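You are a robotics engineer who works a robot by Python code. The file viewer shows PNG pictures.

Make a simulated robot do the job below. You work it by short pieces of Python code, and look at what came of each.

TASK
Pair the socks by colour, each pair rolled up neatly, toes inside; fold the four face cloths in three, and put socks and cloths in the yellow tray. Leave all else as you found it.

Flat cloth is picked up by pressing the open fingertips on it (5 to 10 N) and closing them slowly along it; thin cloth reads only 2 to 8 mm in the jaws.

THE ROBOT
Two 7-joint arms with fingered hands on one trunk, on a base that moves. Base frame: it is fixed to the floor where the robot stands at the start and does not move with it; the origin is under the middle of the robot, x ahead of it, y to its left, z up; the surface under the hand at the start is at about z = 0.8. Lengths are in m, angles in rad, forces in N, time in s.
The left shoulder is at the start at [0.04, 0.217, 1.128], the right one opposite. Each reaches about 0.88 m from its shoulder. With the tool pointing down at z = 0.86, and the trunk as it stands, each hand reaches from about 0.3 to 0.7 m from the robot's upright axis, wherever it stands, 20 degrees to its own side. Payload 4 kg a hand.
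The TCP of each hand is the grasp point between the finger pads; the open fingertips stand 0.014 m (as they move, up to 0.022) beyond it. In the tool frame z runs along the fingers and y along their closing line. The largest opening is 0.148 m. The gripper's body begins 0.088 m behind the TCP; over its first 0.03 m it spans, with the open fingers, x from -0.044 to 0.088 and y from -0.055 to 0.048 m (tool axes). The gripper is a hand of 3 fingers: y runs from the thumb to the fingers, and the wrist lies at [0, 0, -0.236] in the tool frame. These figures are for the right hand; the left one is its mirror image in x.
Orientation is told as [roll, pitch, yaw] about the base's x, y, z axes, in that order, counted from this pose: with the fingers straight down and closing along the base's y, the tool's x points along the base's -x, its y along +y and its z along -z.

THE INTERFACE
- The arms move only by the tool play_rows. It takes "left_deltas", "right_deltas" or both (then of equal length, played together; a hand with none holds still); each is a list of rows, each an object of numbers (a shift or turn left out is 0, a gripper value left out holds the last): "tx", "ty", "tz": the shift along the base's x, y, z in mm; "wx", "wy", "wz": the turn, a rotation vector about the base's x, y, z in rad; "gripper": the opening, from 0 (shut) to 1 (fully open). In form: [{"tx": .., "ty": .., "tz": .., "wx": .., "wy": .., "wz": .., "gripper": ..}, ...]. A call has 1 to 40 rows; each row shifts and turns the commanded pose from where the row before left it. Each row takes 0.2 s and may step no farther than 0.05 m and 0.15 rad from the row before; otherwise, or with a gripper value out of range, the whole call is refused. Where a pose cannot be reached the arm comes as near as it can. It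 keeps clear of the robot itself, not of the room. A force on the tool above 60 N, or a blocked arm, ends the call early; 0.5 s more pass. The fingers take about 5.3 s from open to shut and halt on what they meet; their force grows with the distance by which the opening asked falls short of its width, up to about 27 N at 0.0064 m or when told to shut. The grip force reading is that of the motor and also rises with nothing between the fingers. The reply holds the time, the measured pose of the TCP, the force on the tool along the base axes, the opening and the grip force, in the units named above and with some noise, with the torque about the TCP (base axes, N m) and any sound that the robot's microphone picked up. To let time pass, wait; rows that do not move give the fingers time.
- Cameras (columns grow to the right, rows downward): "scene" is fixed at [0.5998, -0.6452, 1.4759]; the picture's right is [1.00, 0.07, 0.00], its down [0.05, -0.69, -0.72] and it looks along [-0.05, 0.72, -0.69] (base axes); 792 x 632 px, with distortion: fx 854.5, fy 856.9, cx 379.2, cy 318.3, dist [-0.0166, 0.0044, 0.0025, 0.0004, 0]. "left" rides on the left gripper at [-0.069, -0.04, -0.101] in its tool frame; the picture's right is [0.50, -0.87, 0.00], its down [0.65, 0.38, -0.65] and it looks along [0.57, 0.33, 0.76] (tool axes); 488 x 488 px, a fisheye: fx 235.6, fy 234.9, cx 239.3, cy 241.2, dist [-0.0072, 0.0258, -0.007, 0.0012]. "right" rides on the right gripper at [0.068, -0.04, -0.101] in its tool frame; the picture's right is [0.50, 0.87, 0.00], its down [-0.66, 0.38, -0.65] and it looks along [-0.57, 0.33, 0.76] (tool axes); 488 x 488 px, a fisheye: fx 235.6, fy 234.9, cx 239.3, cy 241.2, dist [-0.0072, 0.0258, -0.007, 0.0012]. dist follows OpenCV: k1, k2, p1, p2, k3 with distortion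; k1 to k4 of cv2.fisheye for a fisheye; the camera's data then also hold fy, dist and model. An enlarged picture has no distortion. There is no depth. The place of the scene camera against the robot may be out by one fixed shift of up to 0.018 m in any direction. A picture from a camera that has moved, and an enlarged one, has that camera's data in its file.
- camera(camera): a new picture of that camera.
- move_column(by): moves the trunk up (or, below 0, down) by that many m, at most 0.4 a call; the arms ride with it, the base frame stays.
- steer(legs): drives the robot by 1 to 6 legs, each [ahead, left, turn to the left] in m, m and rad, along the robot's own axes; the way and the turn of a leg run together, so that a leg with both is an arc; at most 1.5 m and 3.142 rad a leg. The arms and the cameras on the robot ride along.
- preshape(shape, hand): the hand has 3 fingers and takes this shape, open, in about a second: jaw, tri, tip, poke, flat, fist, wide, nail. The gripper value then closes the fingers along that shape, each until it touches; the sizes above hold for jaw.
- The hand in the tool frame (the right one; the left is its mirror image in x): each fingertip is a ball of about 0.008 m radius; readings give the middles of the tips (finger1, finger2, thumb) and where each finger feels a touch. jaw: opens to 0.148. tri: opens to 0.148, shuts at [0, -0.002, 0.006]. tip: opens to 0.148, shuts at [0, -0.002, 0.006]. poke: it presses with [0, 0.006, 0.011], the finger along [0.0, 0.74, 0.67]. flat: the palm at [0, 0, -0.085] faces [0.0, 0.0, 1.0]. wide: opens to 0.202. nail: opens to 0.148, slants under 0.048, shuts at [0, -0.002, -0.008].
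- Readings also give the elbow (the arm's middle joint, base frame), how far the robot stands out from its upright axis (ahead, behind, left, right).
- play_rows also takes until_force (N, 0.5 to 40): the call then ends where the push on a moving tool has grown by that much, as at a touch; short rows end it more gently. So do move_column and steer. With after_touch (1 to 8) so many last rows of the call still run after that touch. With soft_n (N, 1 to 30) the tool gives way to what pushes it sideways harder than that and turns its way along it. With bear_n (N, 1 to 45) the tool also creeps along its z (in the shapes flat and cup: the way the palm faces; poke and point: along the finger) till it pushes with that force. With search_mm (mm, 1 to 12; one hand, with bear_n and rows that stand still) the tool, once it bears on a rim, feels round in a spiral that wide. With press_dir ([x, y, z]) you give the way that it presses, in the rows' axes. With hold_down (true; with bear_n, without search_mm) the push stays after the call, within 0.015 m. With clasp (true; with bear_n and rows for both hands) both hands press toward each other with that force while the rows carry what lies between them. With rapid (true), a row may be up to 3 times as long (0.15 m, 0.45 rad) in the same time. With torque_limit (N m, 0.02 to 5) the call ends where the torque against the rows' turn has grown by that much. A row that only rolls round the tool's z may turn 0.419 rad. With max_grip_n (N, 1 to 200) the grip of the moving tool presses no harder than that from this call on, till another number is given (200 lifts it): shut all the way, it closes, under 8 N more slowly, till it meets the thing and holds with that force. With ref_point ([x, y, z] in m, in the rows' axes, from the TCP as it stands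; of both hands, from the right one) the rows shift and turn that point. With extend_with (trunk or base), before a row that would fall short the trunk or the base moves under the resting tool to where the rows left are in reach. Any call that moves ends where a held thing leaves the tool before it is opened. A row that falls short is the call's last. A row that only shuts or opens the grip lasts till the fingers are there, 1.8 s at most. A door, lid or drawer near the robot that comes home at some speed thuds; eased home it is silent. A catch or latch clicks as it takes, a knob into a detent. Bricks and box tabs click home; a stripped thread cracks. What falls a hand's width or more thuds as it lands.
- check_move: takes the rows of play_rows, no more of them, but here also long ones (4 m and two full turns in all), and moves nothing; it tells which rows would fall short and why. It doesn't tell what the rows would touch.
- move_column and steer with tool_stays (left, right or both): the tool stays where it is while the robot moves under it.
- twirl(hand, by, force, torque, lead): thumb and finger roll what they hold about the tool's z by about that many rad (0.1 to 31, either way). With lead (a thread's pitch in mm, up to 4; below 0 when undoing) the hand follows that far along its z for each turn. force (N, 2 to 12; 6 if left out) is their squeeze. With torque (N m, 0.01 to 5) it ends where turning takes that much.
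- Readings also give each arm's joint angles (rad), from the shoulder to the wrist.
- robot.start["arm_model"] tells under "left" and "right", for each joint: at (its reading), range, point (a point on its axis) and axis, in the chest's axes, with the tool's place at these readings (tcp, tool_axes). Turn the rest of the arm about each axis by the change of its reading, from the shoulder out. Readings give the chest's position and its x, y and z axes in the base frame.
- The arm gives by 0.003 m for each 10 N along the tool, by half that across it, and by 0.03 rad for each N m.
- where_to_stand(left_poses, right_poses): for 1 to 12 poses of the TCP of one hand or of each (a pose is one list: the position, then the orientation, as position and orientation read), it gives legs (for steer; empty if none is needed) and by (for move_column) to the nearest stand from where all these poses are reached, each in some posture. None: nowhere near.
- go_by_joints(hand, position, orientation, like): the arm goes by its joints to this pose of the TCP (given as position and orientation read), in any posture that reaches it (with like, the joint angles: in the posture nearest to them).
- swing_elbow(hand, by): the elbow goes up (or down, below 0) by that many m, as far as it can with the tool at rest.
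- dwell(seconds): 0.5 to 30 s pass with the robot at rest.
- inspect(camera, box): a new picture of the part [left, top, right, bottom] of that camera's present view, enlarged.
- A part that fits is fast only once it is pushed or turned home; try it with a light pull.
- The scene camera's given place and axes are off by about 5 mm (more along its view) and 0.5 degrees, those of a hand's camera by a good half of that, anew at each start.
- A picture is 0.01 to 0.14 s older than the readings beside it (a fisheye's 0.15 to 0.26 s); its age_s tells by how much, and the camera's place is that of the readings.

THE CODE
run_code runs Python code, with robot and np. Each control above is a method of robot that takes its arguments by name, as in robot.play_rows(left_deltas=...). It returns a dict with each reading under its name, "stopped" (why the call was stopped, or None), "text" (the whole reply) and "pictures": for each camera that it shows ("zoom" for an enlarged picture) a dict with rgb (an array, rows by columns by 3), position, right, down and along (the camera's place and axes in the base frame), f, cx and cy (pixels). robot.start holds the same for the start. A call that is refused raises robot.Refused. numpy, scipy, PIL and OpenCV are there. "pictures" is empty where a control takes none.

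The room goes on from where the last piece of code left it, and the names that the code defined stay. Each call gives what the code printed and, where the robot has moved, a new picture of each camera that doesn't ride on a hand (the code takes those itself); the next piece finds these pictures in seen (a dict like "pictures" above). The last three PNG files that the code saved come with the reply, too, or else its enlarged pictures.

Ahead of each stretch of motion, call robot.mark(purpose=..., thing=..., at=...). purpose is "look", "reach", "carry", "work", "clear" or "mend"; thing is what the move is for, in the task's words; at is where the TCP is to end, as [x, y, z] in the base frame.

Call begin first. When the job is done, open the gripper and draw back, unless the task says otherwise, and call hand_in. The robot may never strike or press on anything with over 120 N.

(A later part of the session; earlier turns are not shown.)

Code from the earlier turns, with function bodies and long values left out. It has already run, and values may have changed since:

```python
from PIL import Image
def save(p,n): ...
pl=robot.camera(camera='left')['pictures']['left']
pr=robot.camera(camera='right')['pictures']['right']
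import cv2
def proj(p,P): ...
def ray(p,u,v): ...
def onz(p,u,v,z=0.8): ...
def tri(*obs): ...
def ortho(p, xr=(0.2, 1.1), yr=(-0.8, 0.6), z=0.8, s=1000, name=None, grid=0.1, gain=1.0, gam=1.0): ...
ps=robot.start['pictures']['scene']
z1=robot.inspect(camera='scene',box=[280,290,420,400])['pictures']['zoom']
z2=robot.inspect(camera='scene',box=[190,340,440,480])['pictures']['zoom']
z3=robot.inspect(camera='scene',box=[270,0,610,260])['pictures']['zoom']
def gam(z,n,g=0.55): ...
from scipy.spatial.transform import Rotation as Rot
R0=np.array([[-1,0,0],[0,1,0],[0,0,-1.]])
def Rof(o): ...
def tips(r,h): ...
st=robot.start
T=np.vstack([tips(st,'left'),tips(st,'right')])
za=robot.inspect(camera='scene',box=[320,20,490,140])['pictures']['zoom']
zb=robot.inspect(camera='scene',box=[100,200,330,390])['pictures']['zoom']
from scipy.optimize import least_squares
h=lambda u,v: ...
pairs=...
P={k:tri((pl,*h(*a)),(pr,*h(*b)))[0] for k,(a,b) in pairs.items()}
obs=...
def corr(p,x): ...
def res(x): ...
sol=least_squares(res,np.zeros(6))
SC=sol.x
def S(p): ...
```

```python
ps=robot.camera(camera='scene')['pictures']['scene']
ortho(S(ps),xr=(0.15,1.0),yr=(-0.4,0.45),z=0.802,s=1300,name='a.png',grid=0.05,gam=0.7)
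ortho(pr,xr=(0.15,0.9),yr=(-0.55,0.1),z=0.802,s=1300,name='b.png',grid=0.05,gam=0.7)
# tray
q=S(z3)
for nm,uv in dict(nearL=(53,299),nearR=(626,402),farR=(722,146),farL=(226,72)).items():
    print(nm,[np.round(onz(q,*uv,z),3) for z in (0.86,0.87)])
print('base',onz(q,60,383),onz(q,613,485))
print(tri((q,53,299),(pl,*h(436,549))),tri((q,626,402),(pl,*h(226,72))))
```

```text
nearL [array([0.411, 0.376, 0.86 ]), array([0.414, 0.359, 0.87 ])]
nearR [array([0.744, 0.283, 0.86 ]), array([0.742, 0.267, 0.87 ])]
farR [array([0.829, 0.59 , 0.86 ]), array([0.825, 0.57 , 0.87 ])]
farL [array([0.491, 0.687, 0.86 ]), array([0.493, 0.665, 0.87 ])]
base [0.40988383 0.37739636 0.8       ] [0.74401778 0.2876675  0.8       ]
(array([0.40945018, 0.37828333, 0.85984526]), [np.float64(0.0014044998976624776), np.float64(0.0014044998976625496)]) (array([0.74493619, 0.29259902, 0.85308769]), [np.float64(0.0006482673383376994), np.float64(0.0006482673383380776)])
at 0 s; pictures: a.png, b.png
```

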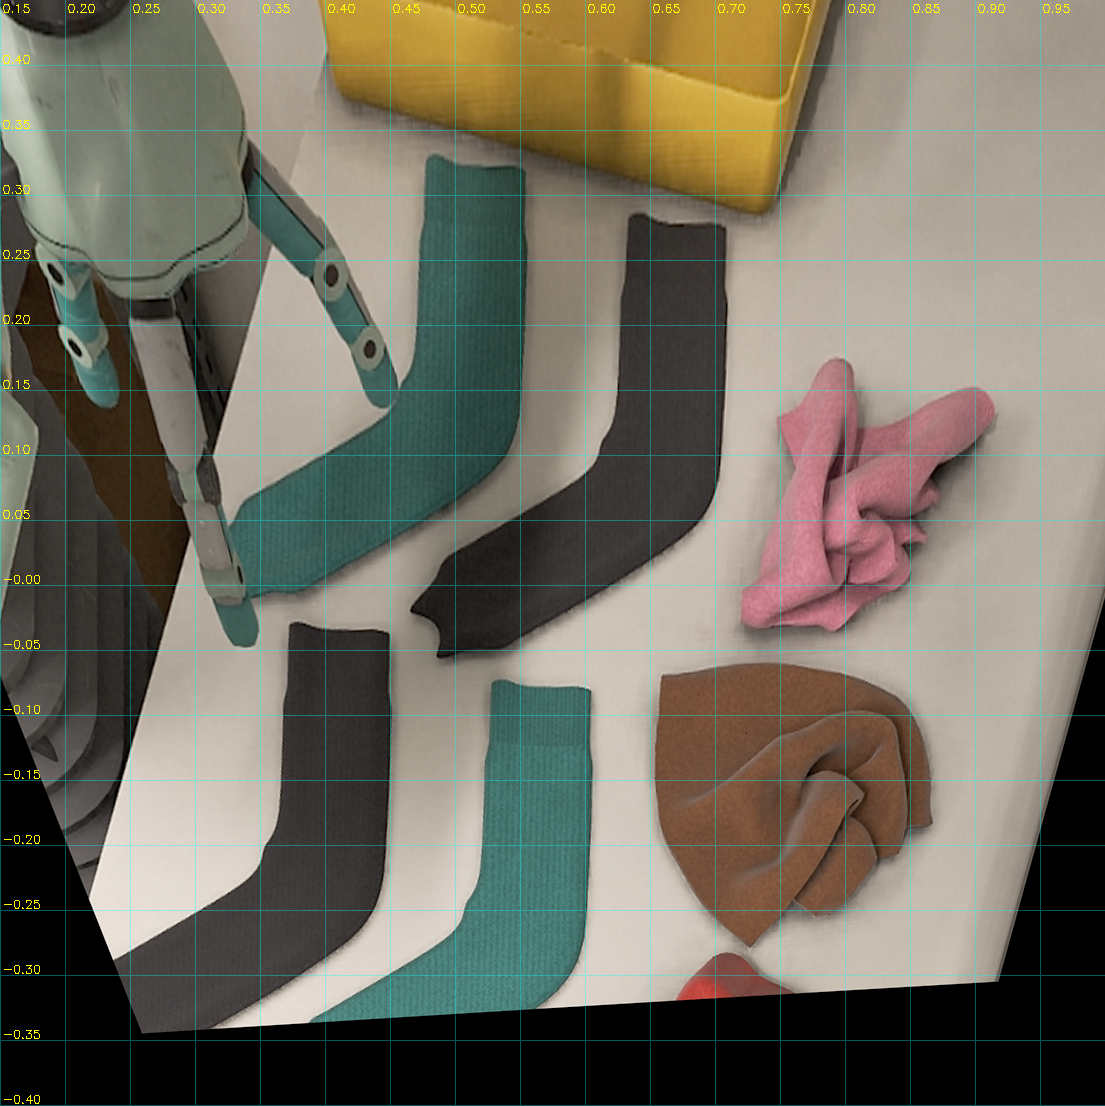

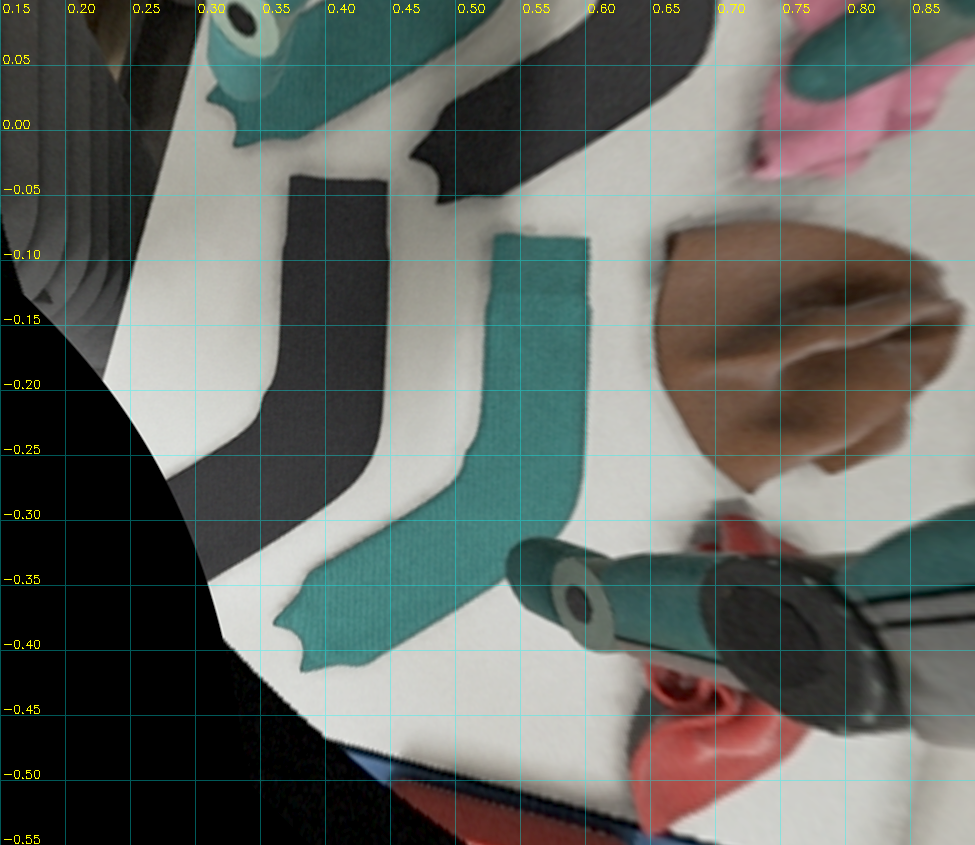

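```python
from scipy.interpolate import PchipInterpolator
TH=np.radians(-15.2); U=np.array([np.cos(TH),np.sin(TH),0]); V=np.array([-np.sin(TH),np.cos(TH),0]); Z=np.array([0,0,1.])
def uv(u,v,z=0.8): return u*U+v*V+z*Z
def touv(p): p=np.asarray(p); return np.round([p@U,p@V,p[2]],4)
last=dict(robot.start); G={'left':1.0,'right':1.0}
def upd(r,show=True):
    global last
    last=dict(last);last.update(r)
    if show: rep(r)
    return r
def rep(r):
    s='t=%.1f stop=%s'%(r.get('time_s',-1),r.get('stopped'))
    for h in('left','right'):
        if h+'_position' in r:
            s+='\n %s p=%s o=%s F=%s w=%.4f gf=%s'%(h[0],np.round(r[h+'_position'],4).tolist(),np.round(r[h+'_orientation'],2).tolist(),r[h+'_force'],r[h+'_grip_width'],r[h+'_gripper_force'])
    known=('time_s','left_','right_','trunk','robot x','stands','chest')
    ex=[l for l in r.get('text','').split('\n') if not l.startswith(known) or 'touch' in l]
    print(s,'|',' ; '.join(ex))
def pos(h): return np.array(last[h+'_position'],float)
def ori(h): return Rot.from_euler('xyz',last[h+'_orientation'])
def Y(yaw,tilt=0,tdir=0):
    # yaw about z (deg); then lean so that the wrist goes toward azimuth tdir (deg) by tilt (deg)
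    a=np.radians(tdir);ax=np.array([-np.sin(a),np.cos(a),0])
    return Rot.from_rotvec(ax*np.radians(tilt))*Rot.from_euler('z',yaw,degrees=True)
def dense(h,wps,p0=None,r0=None,g0=None):
    p=[pos(h) if p0 is None else np.array(p0,float)];R=[ori(h) if r0 is None else r0];g=[G[h] if g0 is None else g0]
    for w in wps:
        w=list(w)+[None]*(3-len(w))
        p.append(p[-1] if w[0] is None else np.array(w[0],float));R.append(R[-1] if w[1] is None else w[1]);g.append(g[-1] if w[2] is None else w[2])
    return np.array(p),R,np.array(g)
def plan(L=None,R=None,v=0.04,w=0.13,gs=None,start=None,ease=True):
    # v,w: top step per row.  both hands have equally many waypoints
    D={h:dense(h,x,*(start[h] if start else ())) for h,x in(('left',L),('right',R)) if x}
    n=len(next(iter(D.values()))[0])-1
    vs=np.broadcast_to(v,(n,))
    dur=np.zeros(n)
    for h,(p,Rs,g) in D.items():
        assert len(p)==n+1
        for i in range(n):
            dur[i]=max(dur[i],np.linalg.norm(p[i+1]-p[i])/vs[i],(Rs[i+1]*Rs[i].inv()).magnitude()/w,abs(g[i+1]-g[i])/gs if gs else 0,0.05)
    t=np.r_[0,np.cumsum(dur)];N=int(np.ceil(t[-1]+(1.5 if ease else 0)))
    while True:
        k=np.arange(N)+0.5
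        sp=np.minimum(1,np.minimum(k+0.3,N-k+0.3)/1.8) if ease else np.ones(N)
        s=np.r_[0,np.cumsum(sp)];s=s/s[-1]*t[-1]
        out={};ok=True
        for h,(p,Rs,g) in D.items():
            P=PchipInterpolator(t,p)(s);gg=np.interp(s,t,g)
            idx=np.clip(np.searchsorted(t,s,side='right')-1,0,n-1)
            RR=[Rot.from_rotvec((Rs[i+1]*Rs[i].inv()).as_rotvec()*((x-t[i])/dur[i]))*Rs[i] for i,x in zip(idx,s)]
            rows=[]
            for j in range(N):
                d=(P[j+1]-P[j])*1000;rv=(RR[j+1]*RR[j].inv()).as_rotvec()
                if np.linalg.norm(d)>49.5 or np.linalg.norm(rv)>0.149: ok=False
                row=dict(tx=float(d[0]),ty=float(d[1]),tz=float(d[2]),wx=float(rv[0]),wy=float(rv[1]),wz=float(rv[2]))
                if abs(gg[j+1]-gg[j])>1e-9: row['gripper']=float(np.clip(gg[j+1],0,1))
                rows.append(row)
            out[h+'_deltas']=rows
        if ok: return out
        N+=1
def play(rows,show=True,**kw):
    n=len(next(iter(rows.values())))
    for a in range(0,n,40):
        part={k:x[a:a+40] for k,x in rows.items()}
        r=robot.play_rows(**part,**kw)
        for k,x in part.items():
            for row in x:
                if 'gripper' in row: G[k[:-7]]=row['gripper']
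        upd(r,show and (a+40>=n or r['stopped']))
        if r['stopped']:break
    return r
def go(L=None,R=None,v=0.04,w=0.13,gs=None,ease=True,show=True,**kw):
    return play(plan(L,R,v,w,gs,ease=ease),show=show,**kw)
def chk(L=None,R=None):
    out={}
    for h,x in(('left',L),('right',R)):
        if not x: continue
        p,Rs,g=dense(h,x);rows=[]
        for i in range(len(p)-1):
            d=(p[i+1]-p[i])*1000;rv=(Rs[i+1]*Rs[i].inv()).as_rotvec()
            rows.append(dict(tx=float(d[0]),ty=float(d[1]),tz=float(d[2]),wx=float(rv[0]),wy=float(rv[1]),wz=float(rv[2])))
        out[h+'_deltas']=rows
    r=robot.check_move(**out);print(r['text']);return r
def mark(p,t,at): robot.mark(purpose=p,thing=t,at=[float(x) for x in at])
def cam(c):
    p=robot.camera(camera=c)['pictures'][c]
    return S(p) if c=='scene' else p
def zoom(c,box):
    p=robot.inspect(camera=c,box=[int(b) for b in box])['pictures']['zoom']
    return S(p) if c=='scene' else p
def big(p,n,k=2,g=0.8):
    im=(255*(p['rgb']/255.)**g).astype(np.uint8)
    Image.fromarray(im).resize((int(im.shape[1]*k),int(im.shape[0]*k)),Image.LANCZOS).save(n)
chk(L=[([0.67,0.249,0.815],Y(0)),([0.67,0.249,0.97],),([0.41,-0.066,0.97],),([0.41,-0.066,0.82],)],R=[([0.515,-0.014,0.815],Y(0)),([0.515,-0.014,0.97],),([0.255,-0.329,0.97],),([0.255,-0.329,0.82],)])
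```

```text
right hand would fall short: row 3, 4 (row 3: joint 4 at its end (1 is at the shoulder); short by 0.046 m and 0.0 rad; the last pose is in reach with the trunk moved by 0.05 m; with extend_with the robot looks for a place from which the rows are in reach)
left fingertips at the last pose, as now bent (base frame): [[0.48, -0.025, 0.815], [0.338, -0.025, 0.815], [0.409, -0.148, 0.815]]
right fingertips at the last pose, as now bent (base frame): [[0.183, -0.288, 0.815], [0.325, -0.288, 0.815], [0.254, -0.411, 0.815]]
at 0 s; pictures: scene
```

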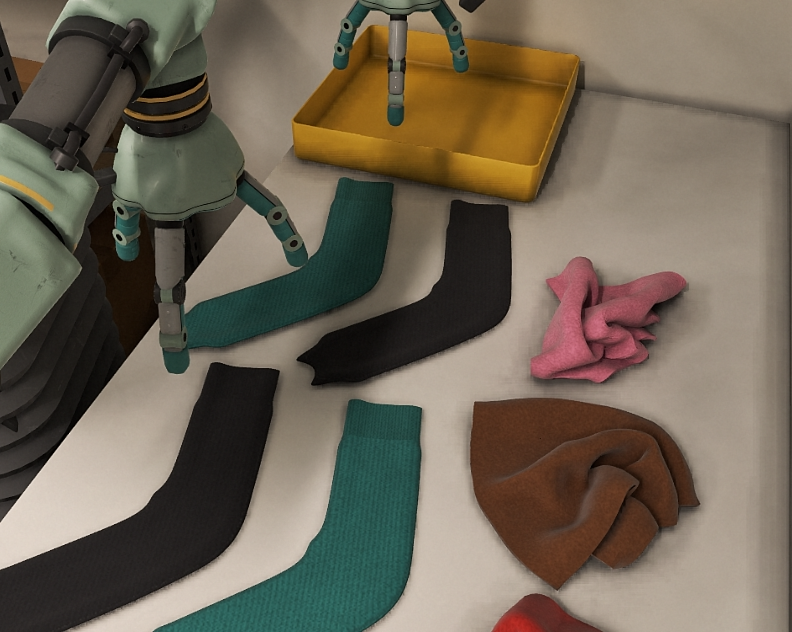

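```python
mark('reach','black sock',[0.67,0.249,0.815])
r=upd(robot.steer(legs=[[0,0,-0.262]],tool_stays='both'))
print(r['text'])
chk(L=[([0.67,0.249,0.815],Y(0)),([0.67,0.249,0.97],),([0.41,-0.066,0.97],),([0.41,-0.066,0.82],)],R=[([0.515,-0.014,0.815],Y(0)),([0.515,-0.014,0.97],),([0.255,-0.329,0.97],),([0.255,-0.329,0.82],)])
```

```text
t=2.7 stop=None
 l p=[0.564, 0.2533, 0.9994] o=[-0.0, 0.0, 0.0] F=[0.6, -1.1, 0.3] w=0.1478 gf=0.1
 r p=[0.425, -0.1522, 1.0315] o=[-0.0, 0.0, 0.0] F=[-0.3, -0.8, 0.5] w=0.1478 gf=0.0 | 
time_s: 2.7
left_position: [0.564, 0.2533, 0.9994]
left_orientation: [-0.004, 0.002, 0.004]
left_force: [0.6, -1.1, 0.3]
left_moment: [0.19, 0.11, -0.02]
left_grip_width: 0.1478
left_gripper_force: 0.1
left_shape: jaw
left_fingertips: [[-0.0702, 0.0406, 0.0065], [0.0709, 0.041, 0.0061], [0.0002, -0.0824, 0.0058]]
left_joint angles: [1.962, 1.058, -1.778, 1.67, -2.07, 2.072, -1.407]
left_elbow: [0.357, 0.444, 1.201]
right_position: [0.425, -0.1522, 1.0315]
right_orientation: [-0.003, 0.005, 0.003]
right_force: [-0.3, -0.8, 0.5]
right_moment: [0.14, -0.07, 0.0]
right_grip_width: 0.1478
right_gripper_force: 0.0
right_shape: jaw
right_fingertips: [[0.0707, 0.041, 0.0063], [-0.071, 0.0401, 0.0067], [0.0005, -0.0815, 0.0064]]
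right_joint angles: [1.775, 0.325, -1.386, 1.745, -2.128, 2.231, 1.977]
right_elbow: [0.296, -0.394, 1.206]
trunk travel left (down, up): [-0.299, 0.207]
robot x, y, heading: [-0.002, 0.0001, -0.255]
stands out: [0.58, 0.28, 0.59, 0.36]
chest position: [0.0053, 0.0004, 1.1274]
chest axes: [[0.9668, -0.2556, -0.0045], [0.2556, 0.9668, -0.0015], [0.0047, 0.0003, 1.0]]
every row is in reach
left fingertips at the last pose, as now bent (base frame): [[0.48, -0.026, 0.816], [0.338, -0.026, 0.816], [0.408, -0.149, 0.816]]
right fingertips at the last pose, as now bent (base frame): [[0.182, -0.289, 0.815], [0.324, -0.289, 0.815], [0.254, -0.412, 0.815]]
at 3 s; pictures: scene
```

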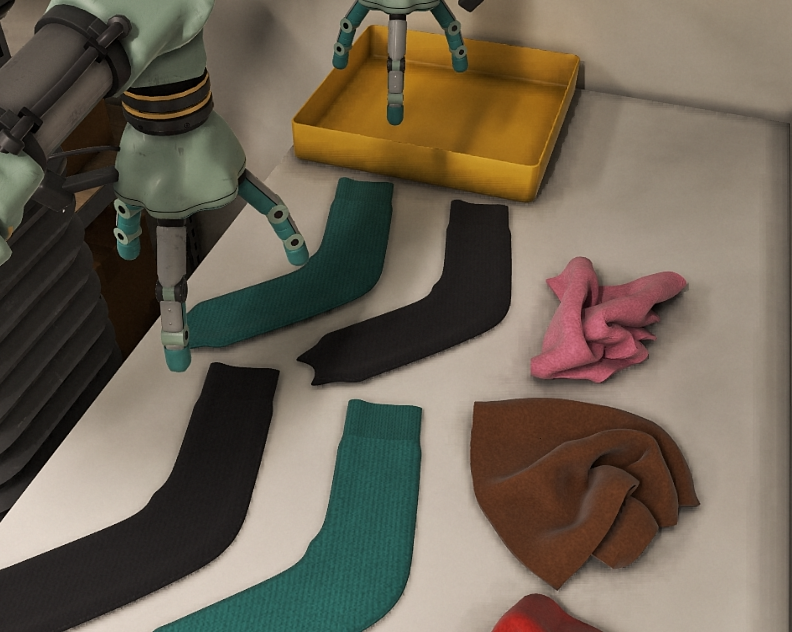

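```python
gw=lambda w:w/0.148
mark('reach','black sock',[0.67,0.249,0.818])
go(L=[([0.655,0.245,0.93],Y(-2),0.5),([0.669,0.248,0.84],Y(-2),gw(0.036))],R=[([0.50,-0.035,0.93],Y(0),0.5),([0.517,-0.013,0.84],Y(0),gw(0.036))],gs=0.04)
print(last['left_fingertips'],last['right_fingertips'])
big(cam('left'),'a.png');big(cam('right'),'b.png');big(zoom('scene',[240,100,600,400]),'c.png',1)
```

```text
t=8.3 stop=None
 l p=[0.6672, 0.2475, 0.8412] o=[0.0, -0.0, -0.03] F=[0.1, -0.1, 0.4] w=0.0365 gf=0.0
 r p=[0.5153, -0.0136, 0.8409] o=[-0.0, 0.0, 0.0] F=[0.1, 0.0, 0.0] w=0.0358 gf=0.1 | left joints allow a turn about the tool's z of: [1.396, -4.887] ; right joints allow a turn about the tool's z of: [1.222, -5.061]
[[-0.0232, 0.0127, 0.0062], [0.0229, 0.0119, 0.0057], [0.0005, -0.0258, 0.0049]] [[0.0222, 0.0134, 0.0055], [-0.0221, 0.0128, 0.0054], [-0.0002, -0.0256, 0.006]]
at 8 s; pictures: scene, a.png, b.png, c.png
```

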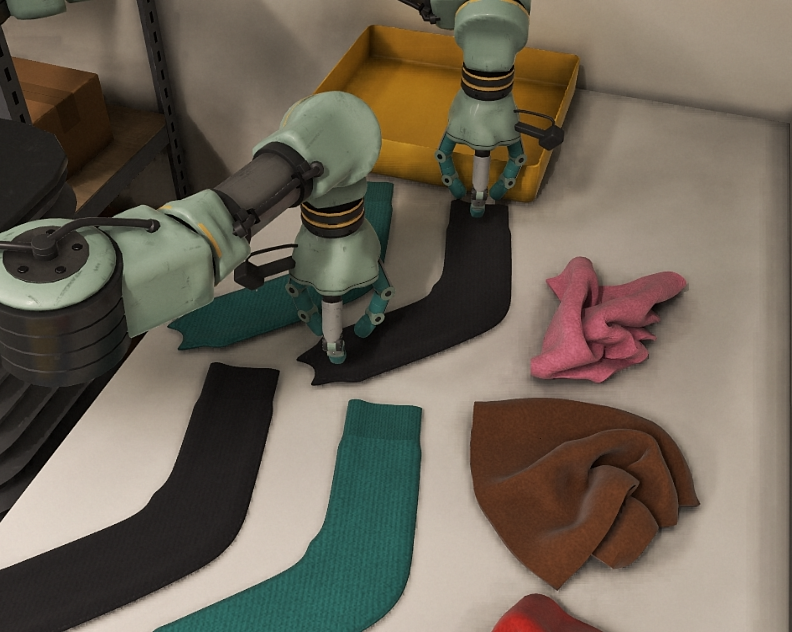

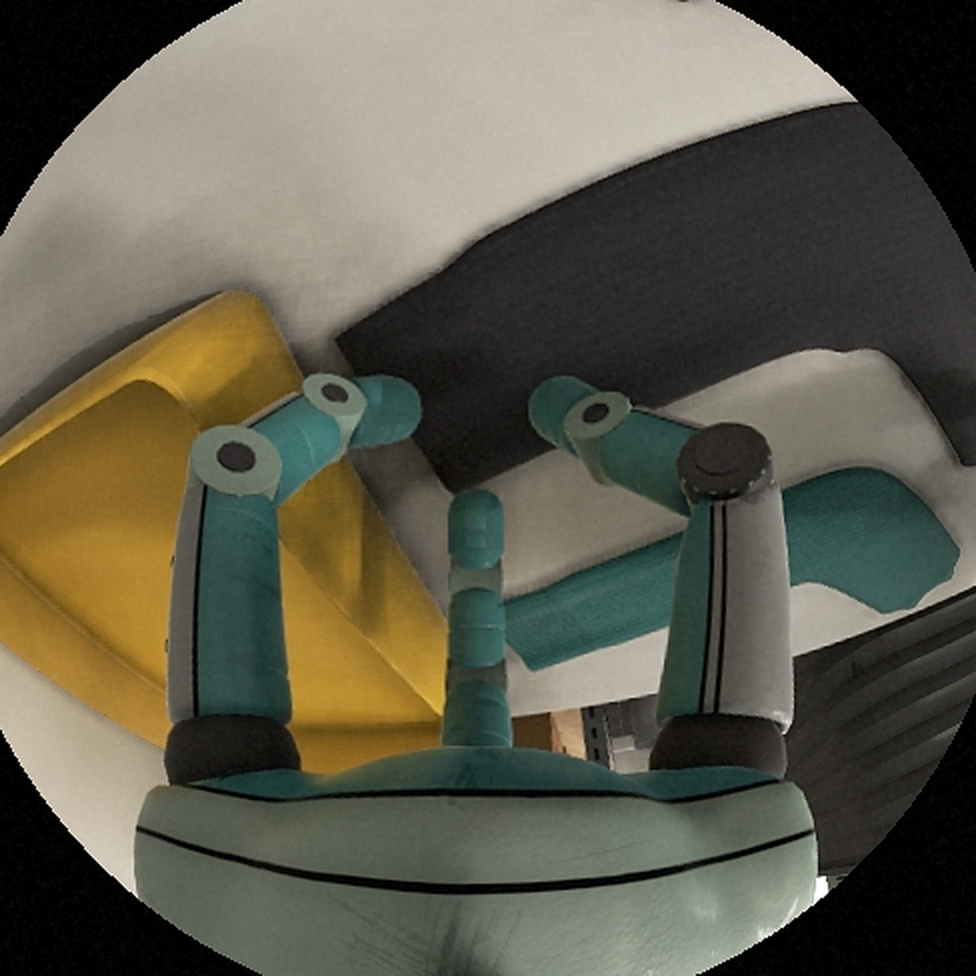

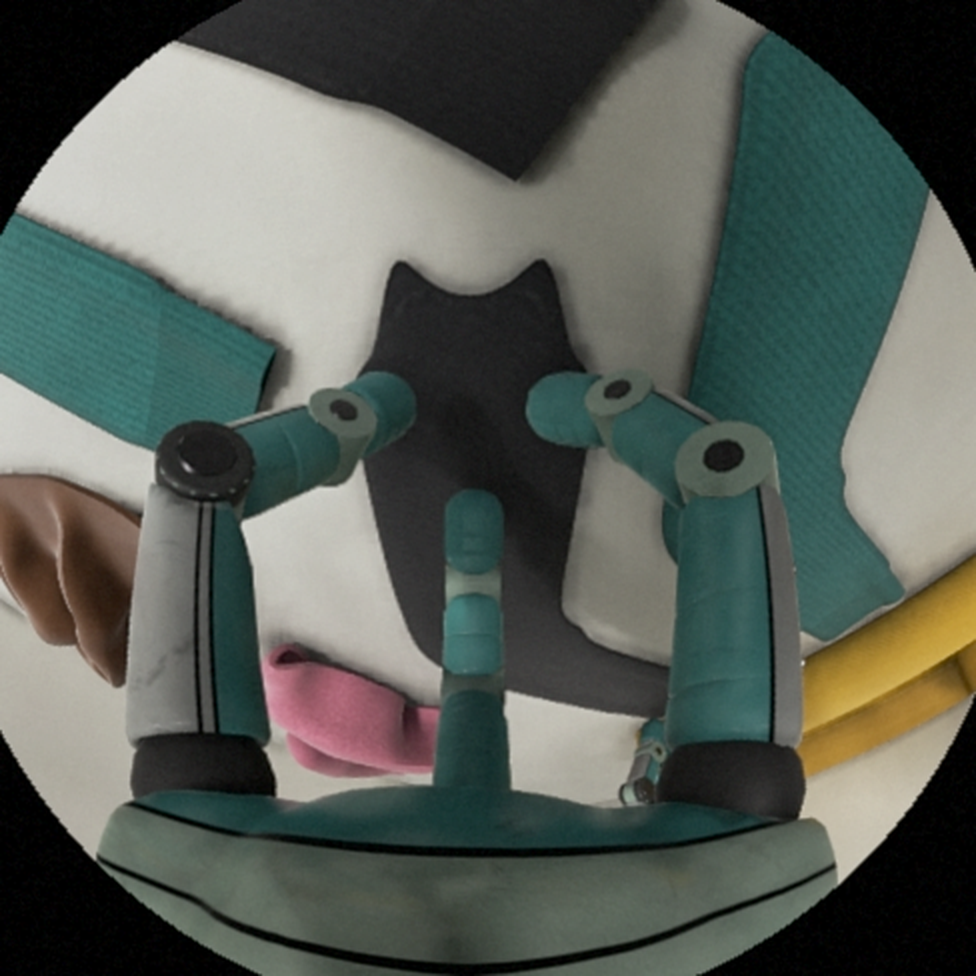

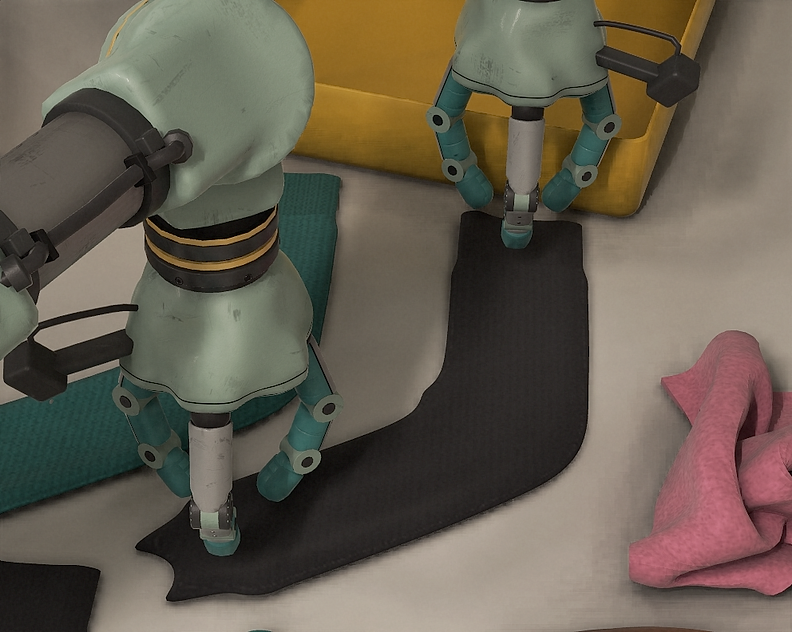

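```python
r=play({'left_deltas':[dict(tx=0.4,tz=-5)]*3+[dict(tz=-3)]*6,'right_deltas':[dict(tx=0.4,tz=-5)]*3+[dict(tz=-3)]*6},until_force=4)
r=play({'left_deltas':[{}]*4,'right_deltas':[{}]*4},bear_n=7)
print(r['text'])
```

```text
t=10.5 stop=stopped in row 8 (right hand): the force on the tool changed by as much as was asked; the commanded pose now lies on the row's line, as far along as the tool got
 l p=[0.6684, 0.2477, 0.817] o=[0.0, -0.0, -0.03] F=[0.4, -1.0, 0.7] w=0.0370 gf=0.1
 r p=[0.5164, -0.0141, 0.8166] o=[-0.0, -0.0, 0.0] F=[0.3, -0.1, 2.8] w=0.0354 gf=0.0 | left joints allow a turn about the tool's z of: [1.396, -4.887] ; right joints allow a turn about the tool's z of: [1.222, -5.061] ; stopped in row 8 (right hand): the force on the tool changed by as much as was asked; the commanded pose now lies on the row's line, as far along as the tool got
t=11.8 stop=None
 l p=[0.6687, 0.2473, 0.8167] o=[0.0, -0.01, -0.03] F=[0.1, 1.6, 8.1] w=0.0347 gf=0.2
 r p=[0.5164, -0.0143, 0.816] o=[-0.0, -0.0, 0.0] F=[-0.2, -0.1, 7.0] w=0.0372 gf=0.1 | left joints allow a turn about the tool's z of: [1.396, -4.887] ; right joints allow a turn about the tool's z of: [1.222, -5.061]
time_s: 11.8
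left_position: [0.6687, 0.2473, 0.8167]
left_orientation: [0.002, -0.009, -0.031]
left_force: [0.1, 1.6, 8.1]
left_mean force: [-0.12, 0.58, 5.38]
left_moment: [0.04, -0.01, -0.03]
left_grip_width: 0.0347
left_gripper_force: 0.2
left_shape: jaw
left_fingertips: [[-0.0217, 0.0129, 0.0061], [0.0231, 0.0133, 0.0058], [0.0003, -0.0252, 0.0058]]
left_joint angles: [1.517, 0.822, -1.733, 1.143, -2.018, 1.63, -1.511]
left_elbow: [0.418, 0.37, 1.109]
right_position: [0.5164, -0.0143, 0.816]
right_orientation: [-0.002, -0.002, 0.002]
right_force: [-0.2, -0.1, 7.0]
right_mean force: [0.25, -0.32, 5.27]
right_moment: [0.03, 0.03, 0.0]
right_grip_width: 0.0372
right_gripper_force: 0.1
right_shape: jaw
right_fingertips: [[0.0219, 0.0129, 0.0045], [-0.0215, 0.0127, 0.0044], [-0.0002, -0.0256, 0.006]]
right_joint angles: [1.408, -0.122, -1.566, 1.168, -2.323, 1.852, 2.018]
right_elbow: [0.345, -0.238, 1.07]
left joints allow a turn about the tool's z of: [1.396, -4.887]
right joints allow a turn about the tool's z of: [1.222, -5.061]
trunk travel left (down, up): [-0.299, 0.207]
robot x, y, heading: [-0.002, 0.0002, -0.255]
stands out: [0.69, 0.28, 0.53, 0.28]
chest position: [0.0042, 0.0008, 1.1275]
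chest axes: [[0.9669, -0.2551, -0.0034], [0.2551, 0.9669, -0.0016], [0.0037, 0.0006, 1.0]]
at 12 s; pictures: scene
```

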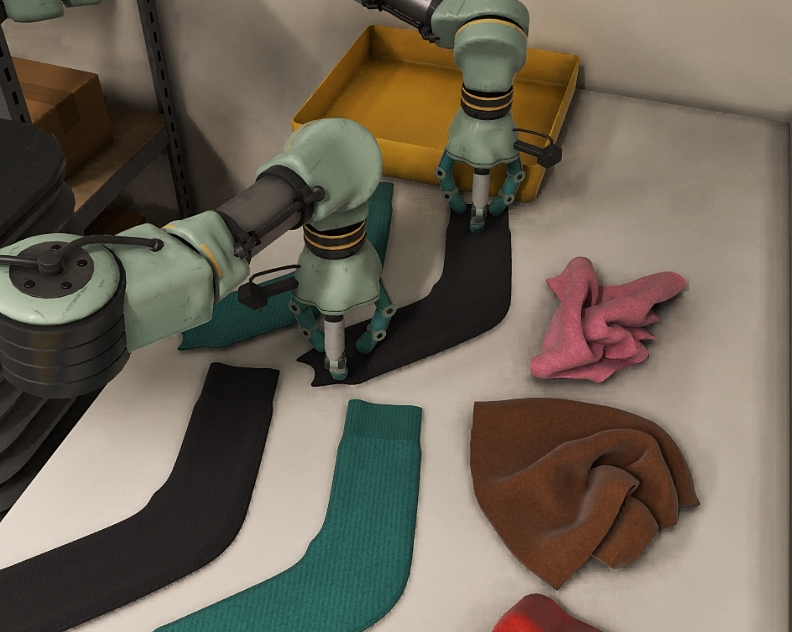

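```python
def closerows(h,n=8,to=0.0,extra=2):
    return [dict(gripper=float(x)) for x in np.linspace(G[h],to,n+1)[1:]]+[{}]*extra
r=play({'left_deltas':closerows('left'),'right_deltas':closerows('right')},bear_n=7)
print(last['left_fingertips'],last['right_fingertips'])
big(cam('left'),'a.png',g=0.6);big(cam('right'),'b.png',g=0.6);big(zoom('scene',[240,100,600,400]),'c.png',1,g=0.6)
```

```text
t=16.4 stop=None
 l p=[0.6687, 0.246, 0.8129] o=[-0.0, -0.01, -0.03] F=[-1.1, -3.1, 7.0] w=0.0165 gf=26.7
 r p=[0.5167, -0.0144, 0.8129] o=[-0.0, -0.0, 0.0] F=[1.7, -1.6, 7.1] w=0.0188 gf=26.8 | left joints allow a turn about the tool's z of: [1.396, -4.887] ; right joints allow a turn about the tool's z of: [1.222, -5.061]
[[-0.0071, 0.0039, 0.0018], [0.0065, 0.0043, 0.0028], [-0.0001, -0.0087, 0.0037]] [[0.008, 0.0038, 0.001], [-0.0081, 0.0042, 0.0011], [-0.0002, -0.0109, 0.0027]]
at 16 s; pictures: scene, a.png, b.png, c.png
```

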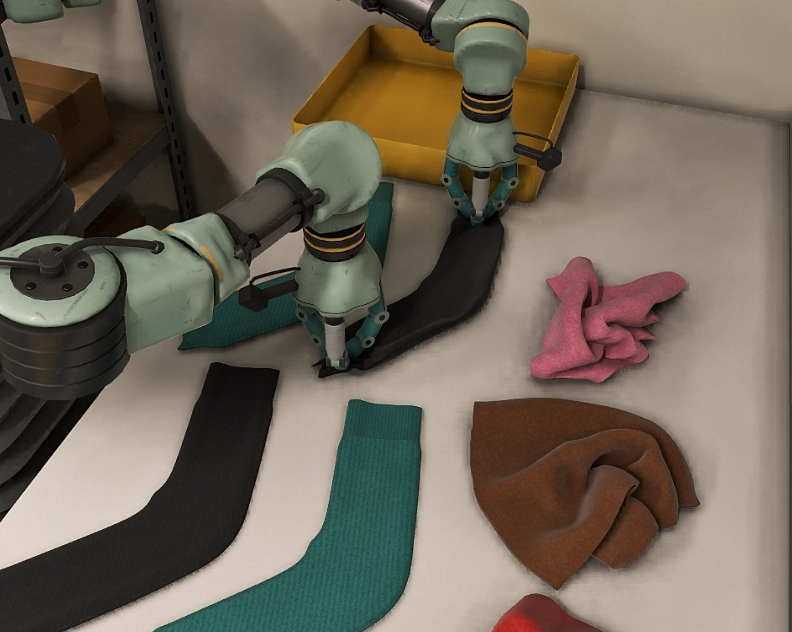

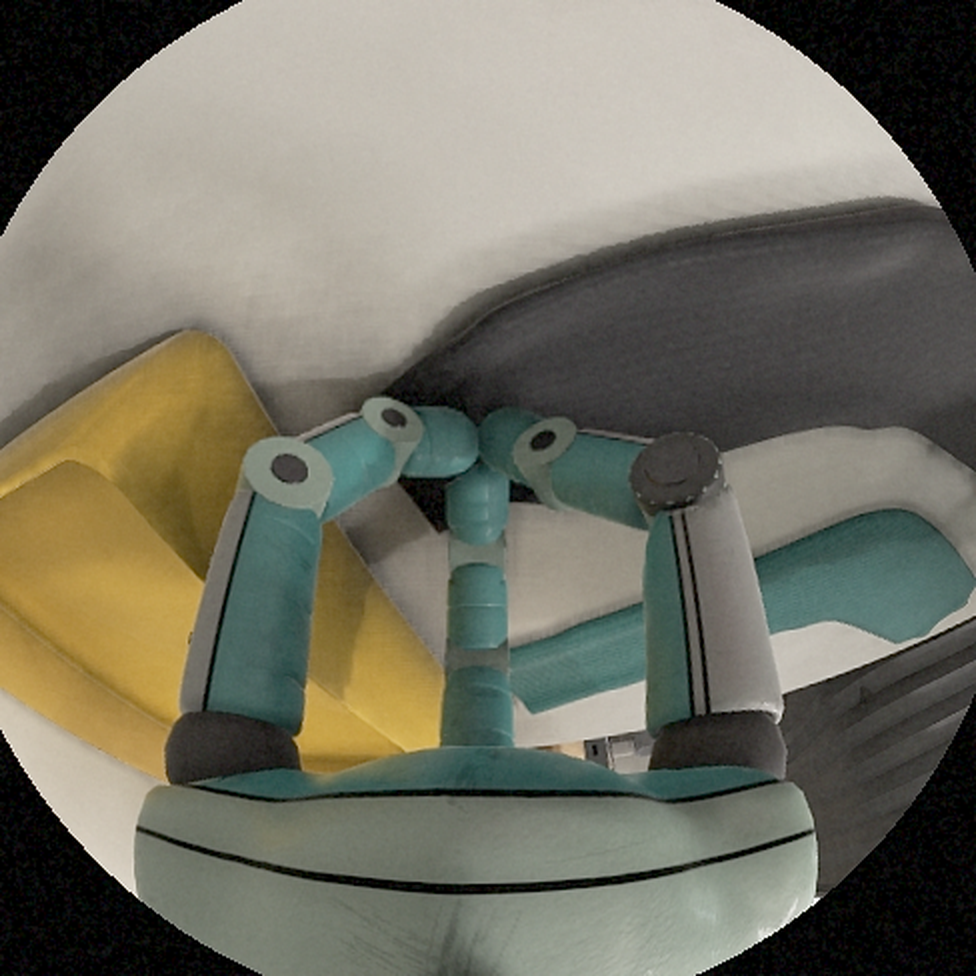

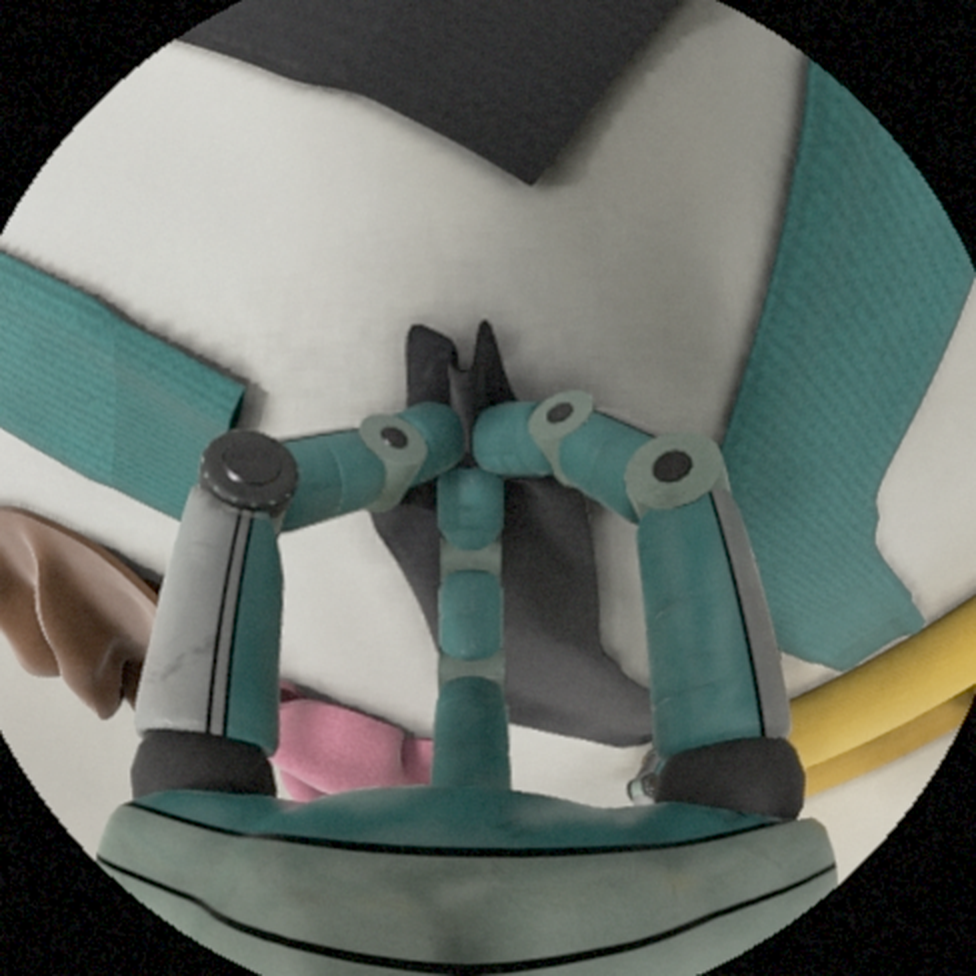

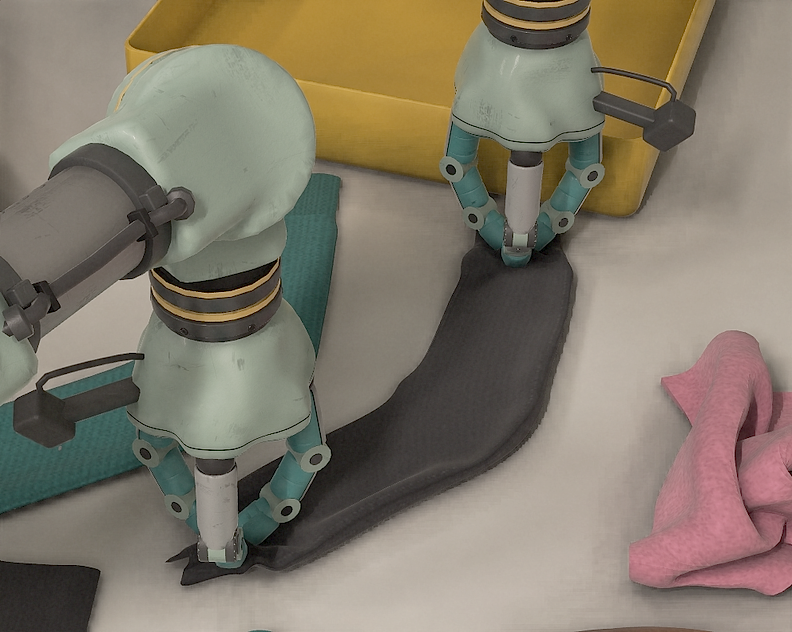

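```python
mark('carry','black sock',[0.41,-0.066,0.82])
go(L=[([0.666,0.241,0.86],),([0.62,0.17,0.925],),([0.43,-0.075,0.92],)],R=[([0.519,-0.010,0.86],),([0.475,-0.075,0.925],),([0.285,-0.32,0.92],)],v=[0.015,0.03,0.04])
pr=cam('right');pl=cam('left')
big(pl,'a.png',g=0.6);big(pr,'b.png',g=0.6)
ortho(pr,xr=(0.0,0.9),yr=(-0.9,0.1),z=0.802,s=1000,name='c.png',grid=0.05,gam=0.7)
```

```text
t=21.0 stop=None
 l p=[0.4296, -0.0749, 0.9169] o=[0.0, 0.0, -0.03] F=[-0.3, 0.1, 0.2] w=0.0160 gf=27.0
 r p=[0.2845, -0.3205, 0.9164] o=[-0.0, -0.0, 0.0] F=[-0.2, -0.7, -0.5] w=0.0186 gf=26.8 | left joints allow a turn about the tool's z of: [2.618, -3.84] ; right joints allow a turn about the tool's z of: [1.571, -5.236]
at 21 s; pictures: scene, a.png, b.png, c.png
```

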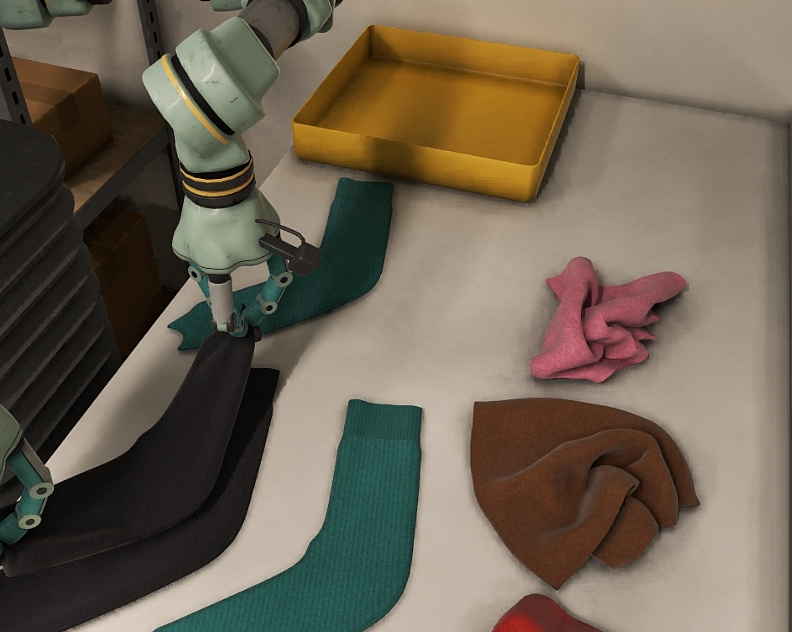

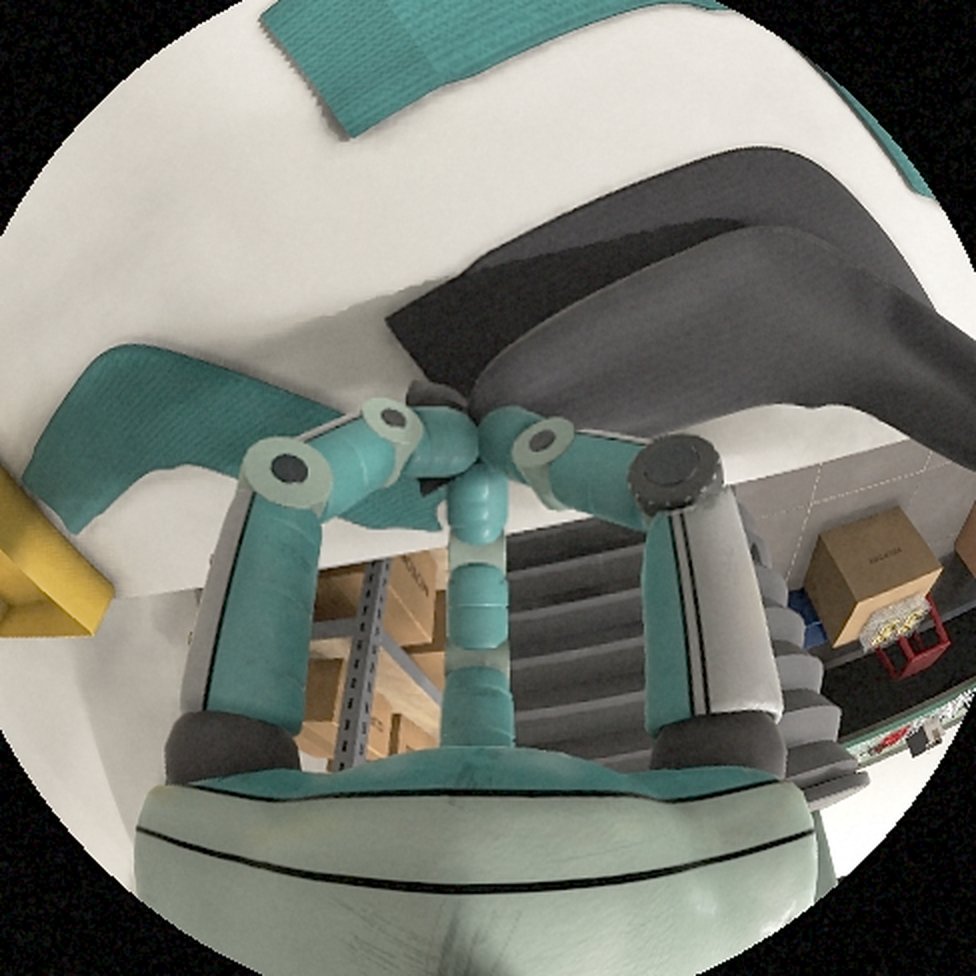

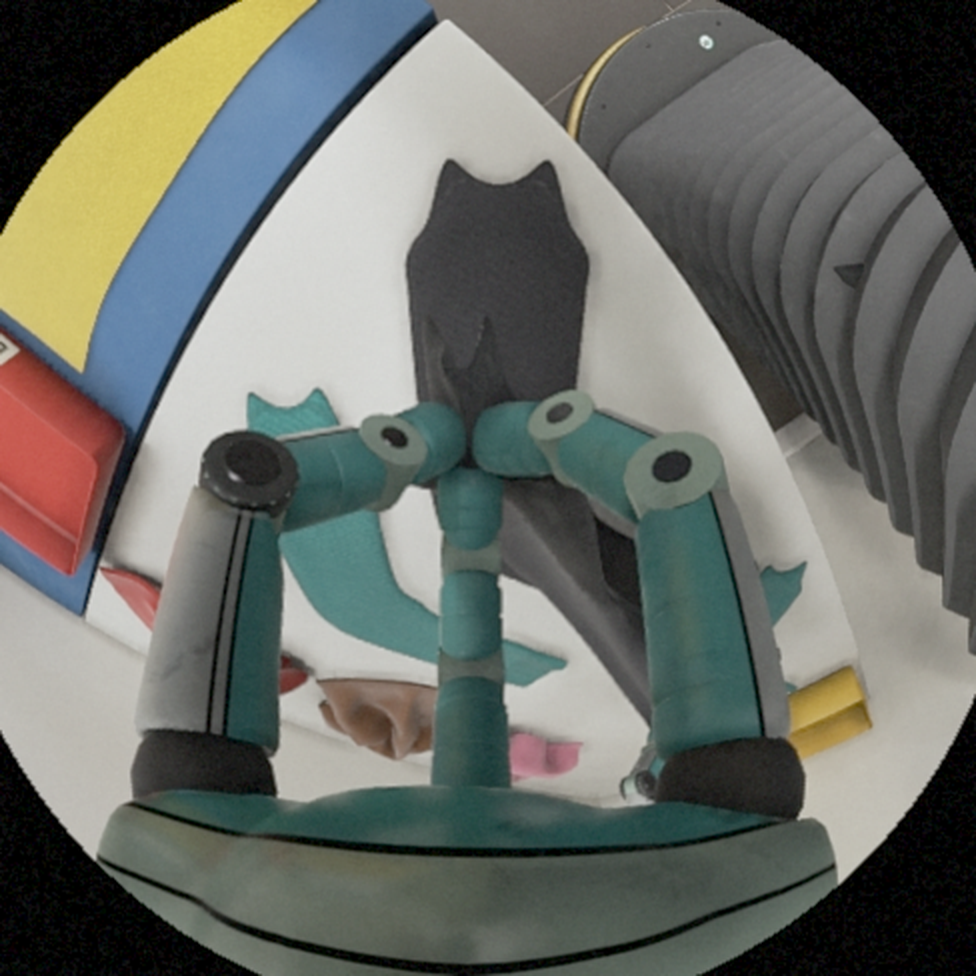

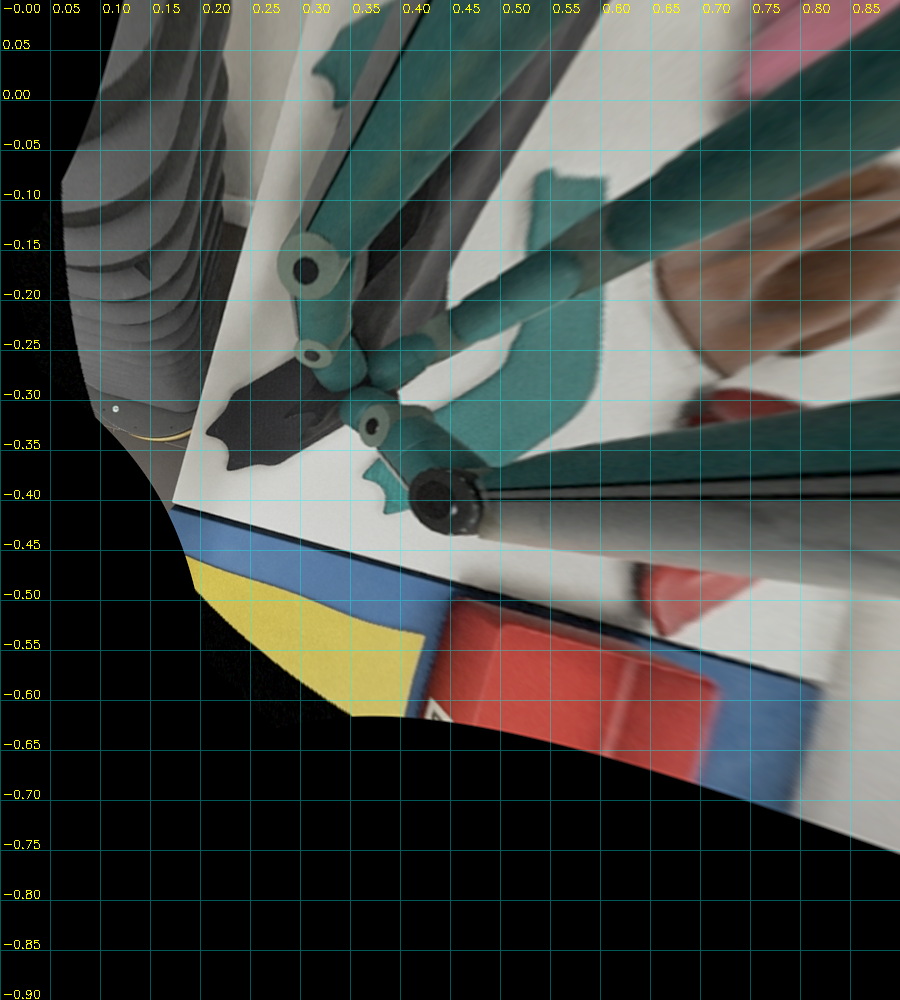

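```python
ps=cam('scene')
print(tri((ps,203,503),(pl,*h(790,228))),tri((ps,232,545),(pl,*h(790,152))))
zz=zoom('right',[0,0,244,300]);big(zz,'a.png')
ortho(zz,xr=(-0.2,0.8),yr=(-1.0,-0.2),z=0.802,s=1000,name='b.png',grid=0.05,gam=0.7)
big(zoom('scene',[0,300,330,632]),'c.png',1,0.5)
```

```text
(array([ 0.40903514, -0.22475798,  0.82622812]), [np.float64(0.0009810413889911112), np.float64(0.0009810413889911897)]) (array([ 0.43623379, -0.25113369,  0.8018532 ]), [np.float64(0.002247873357594498), np.float64(0.0022478733575945122)])
at 21 s; pictures: a.png, b.png, c.png
```

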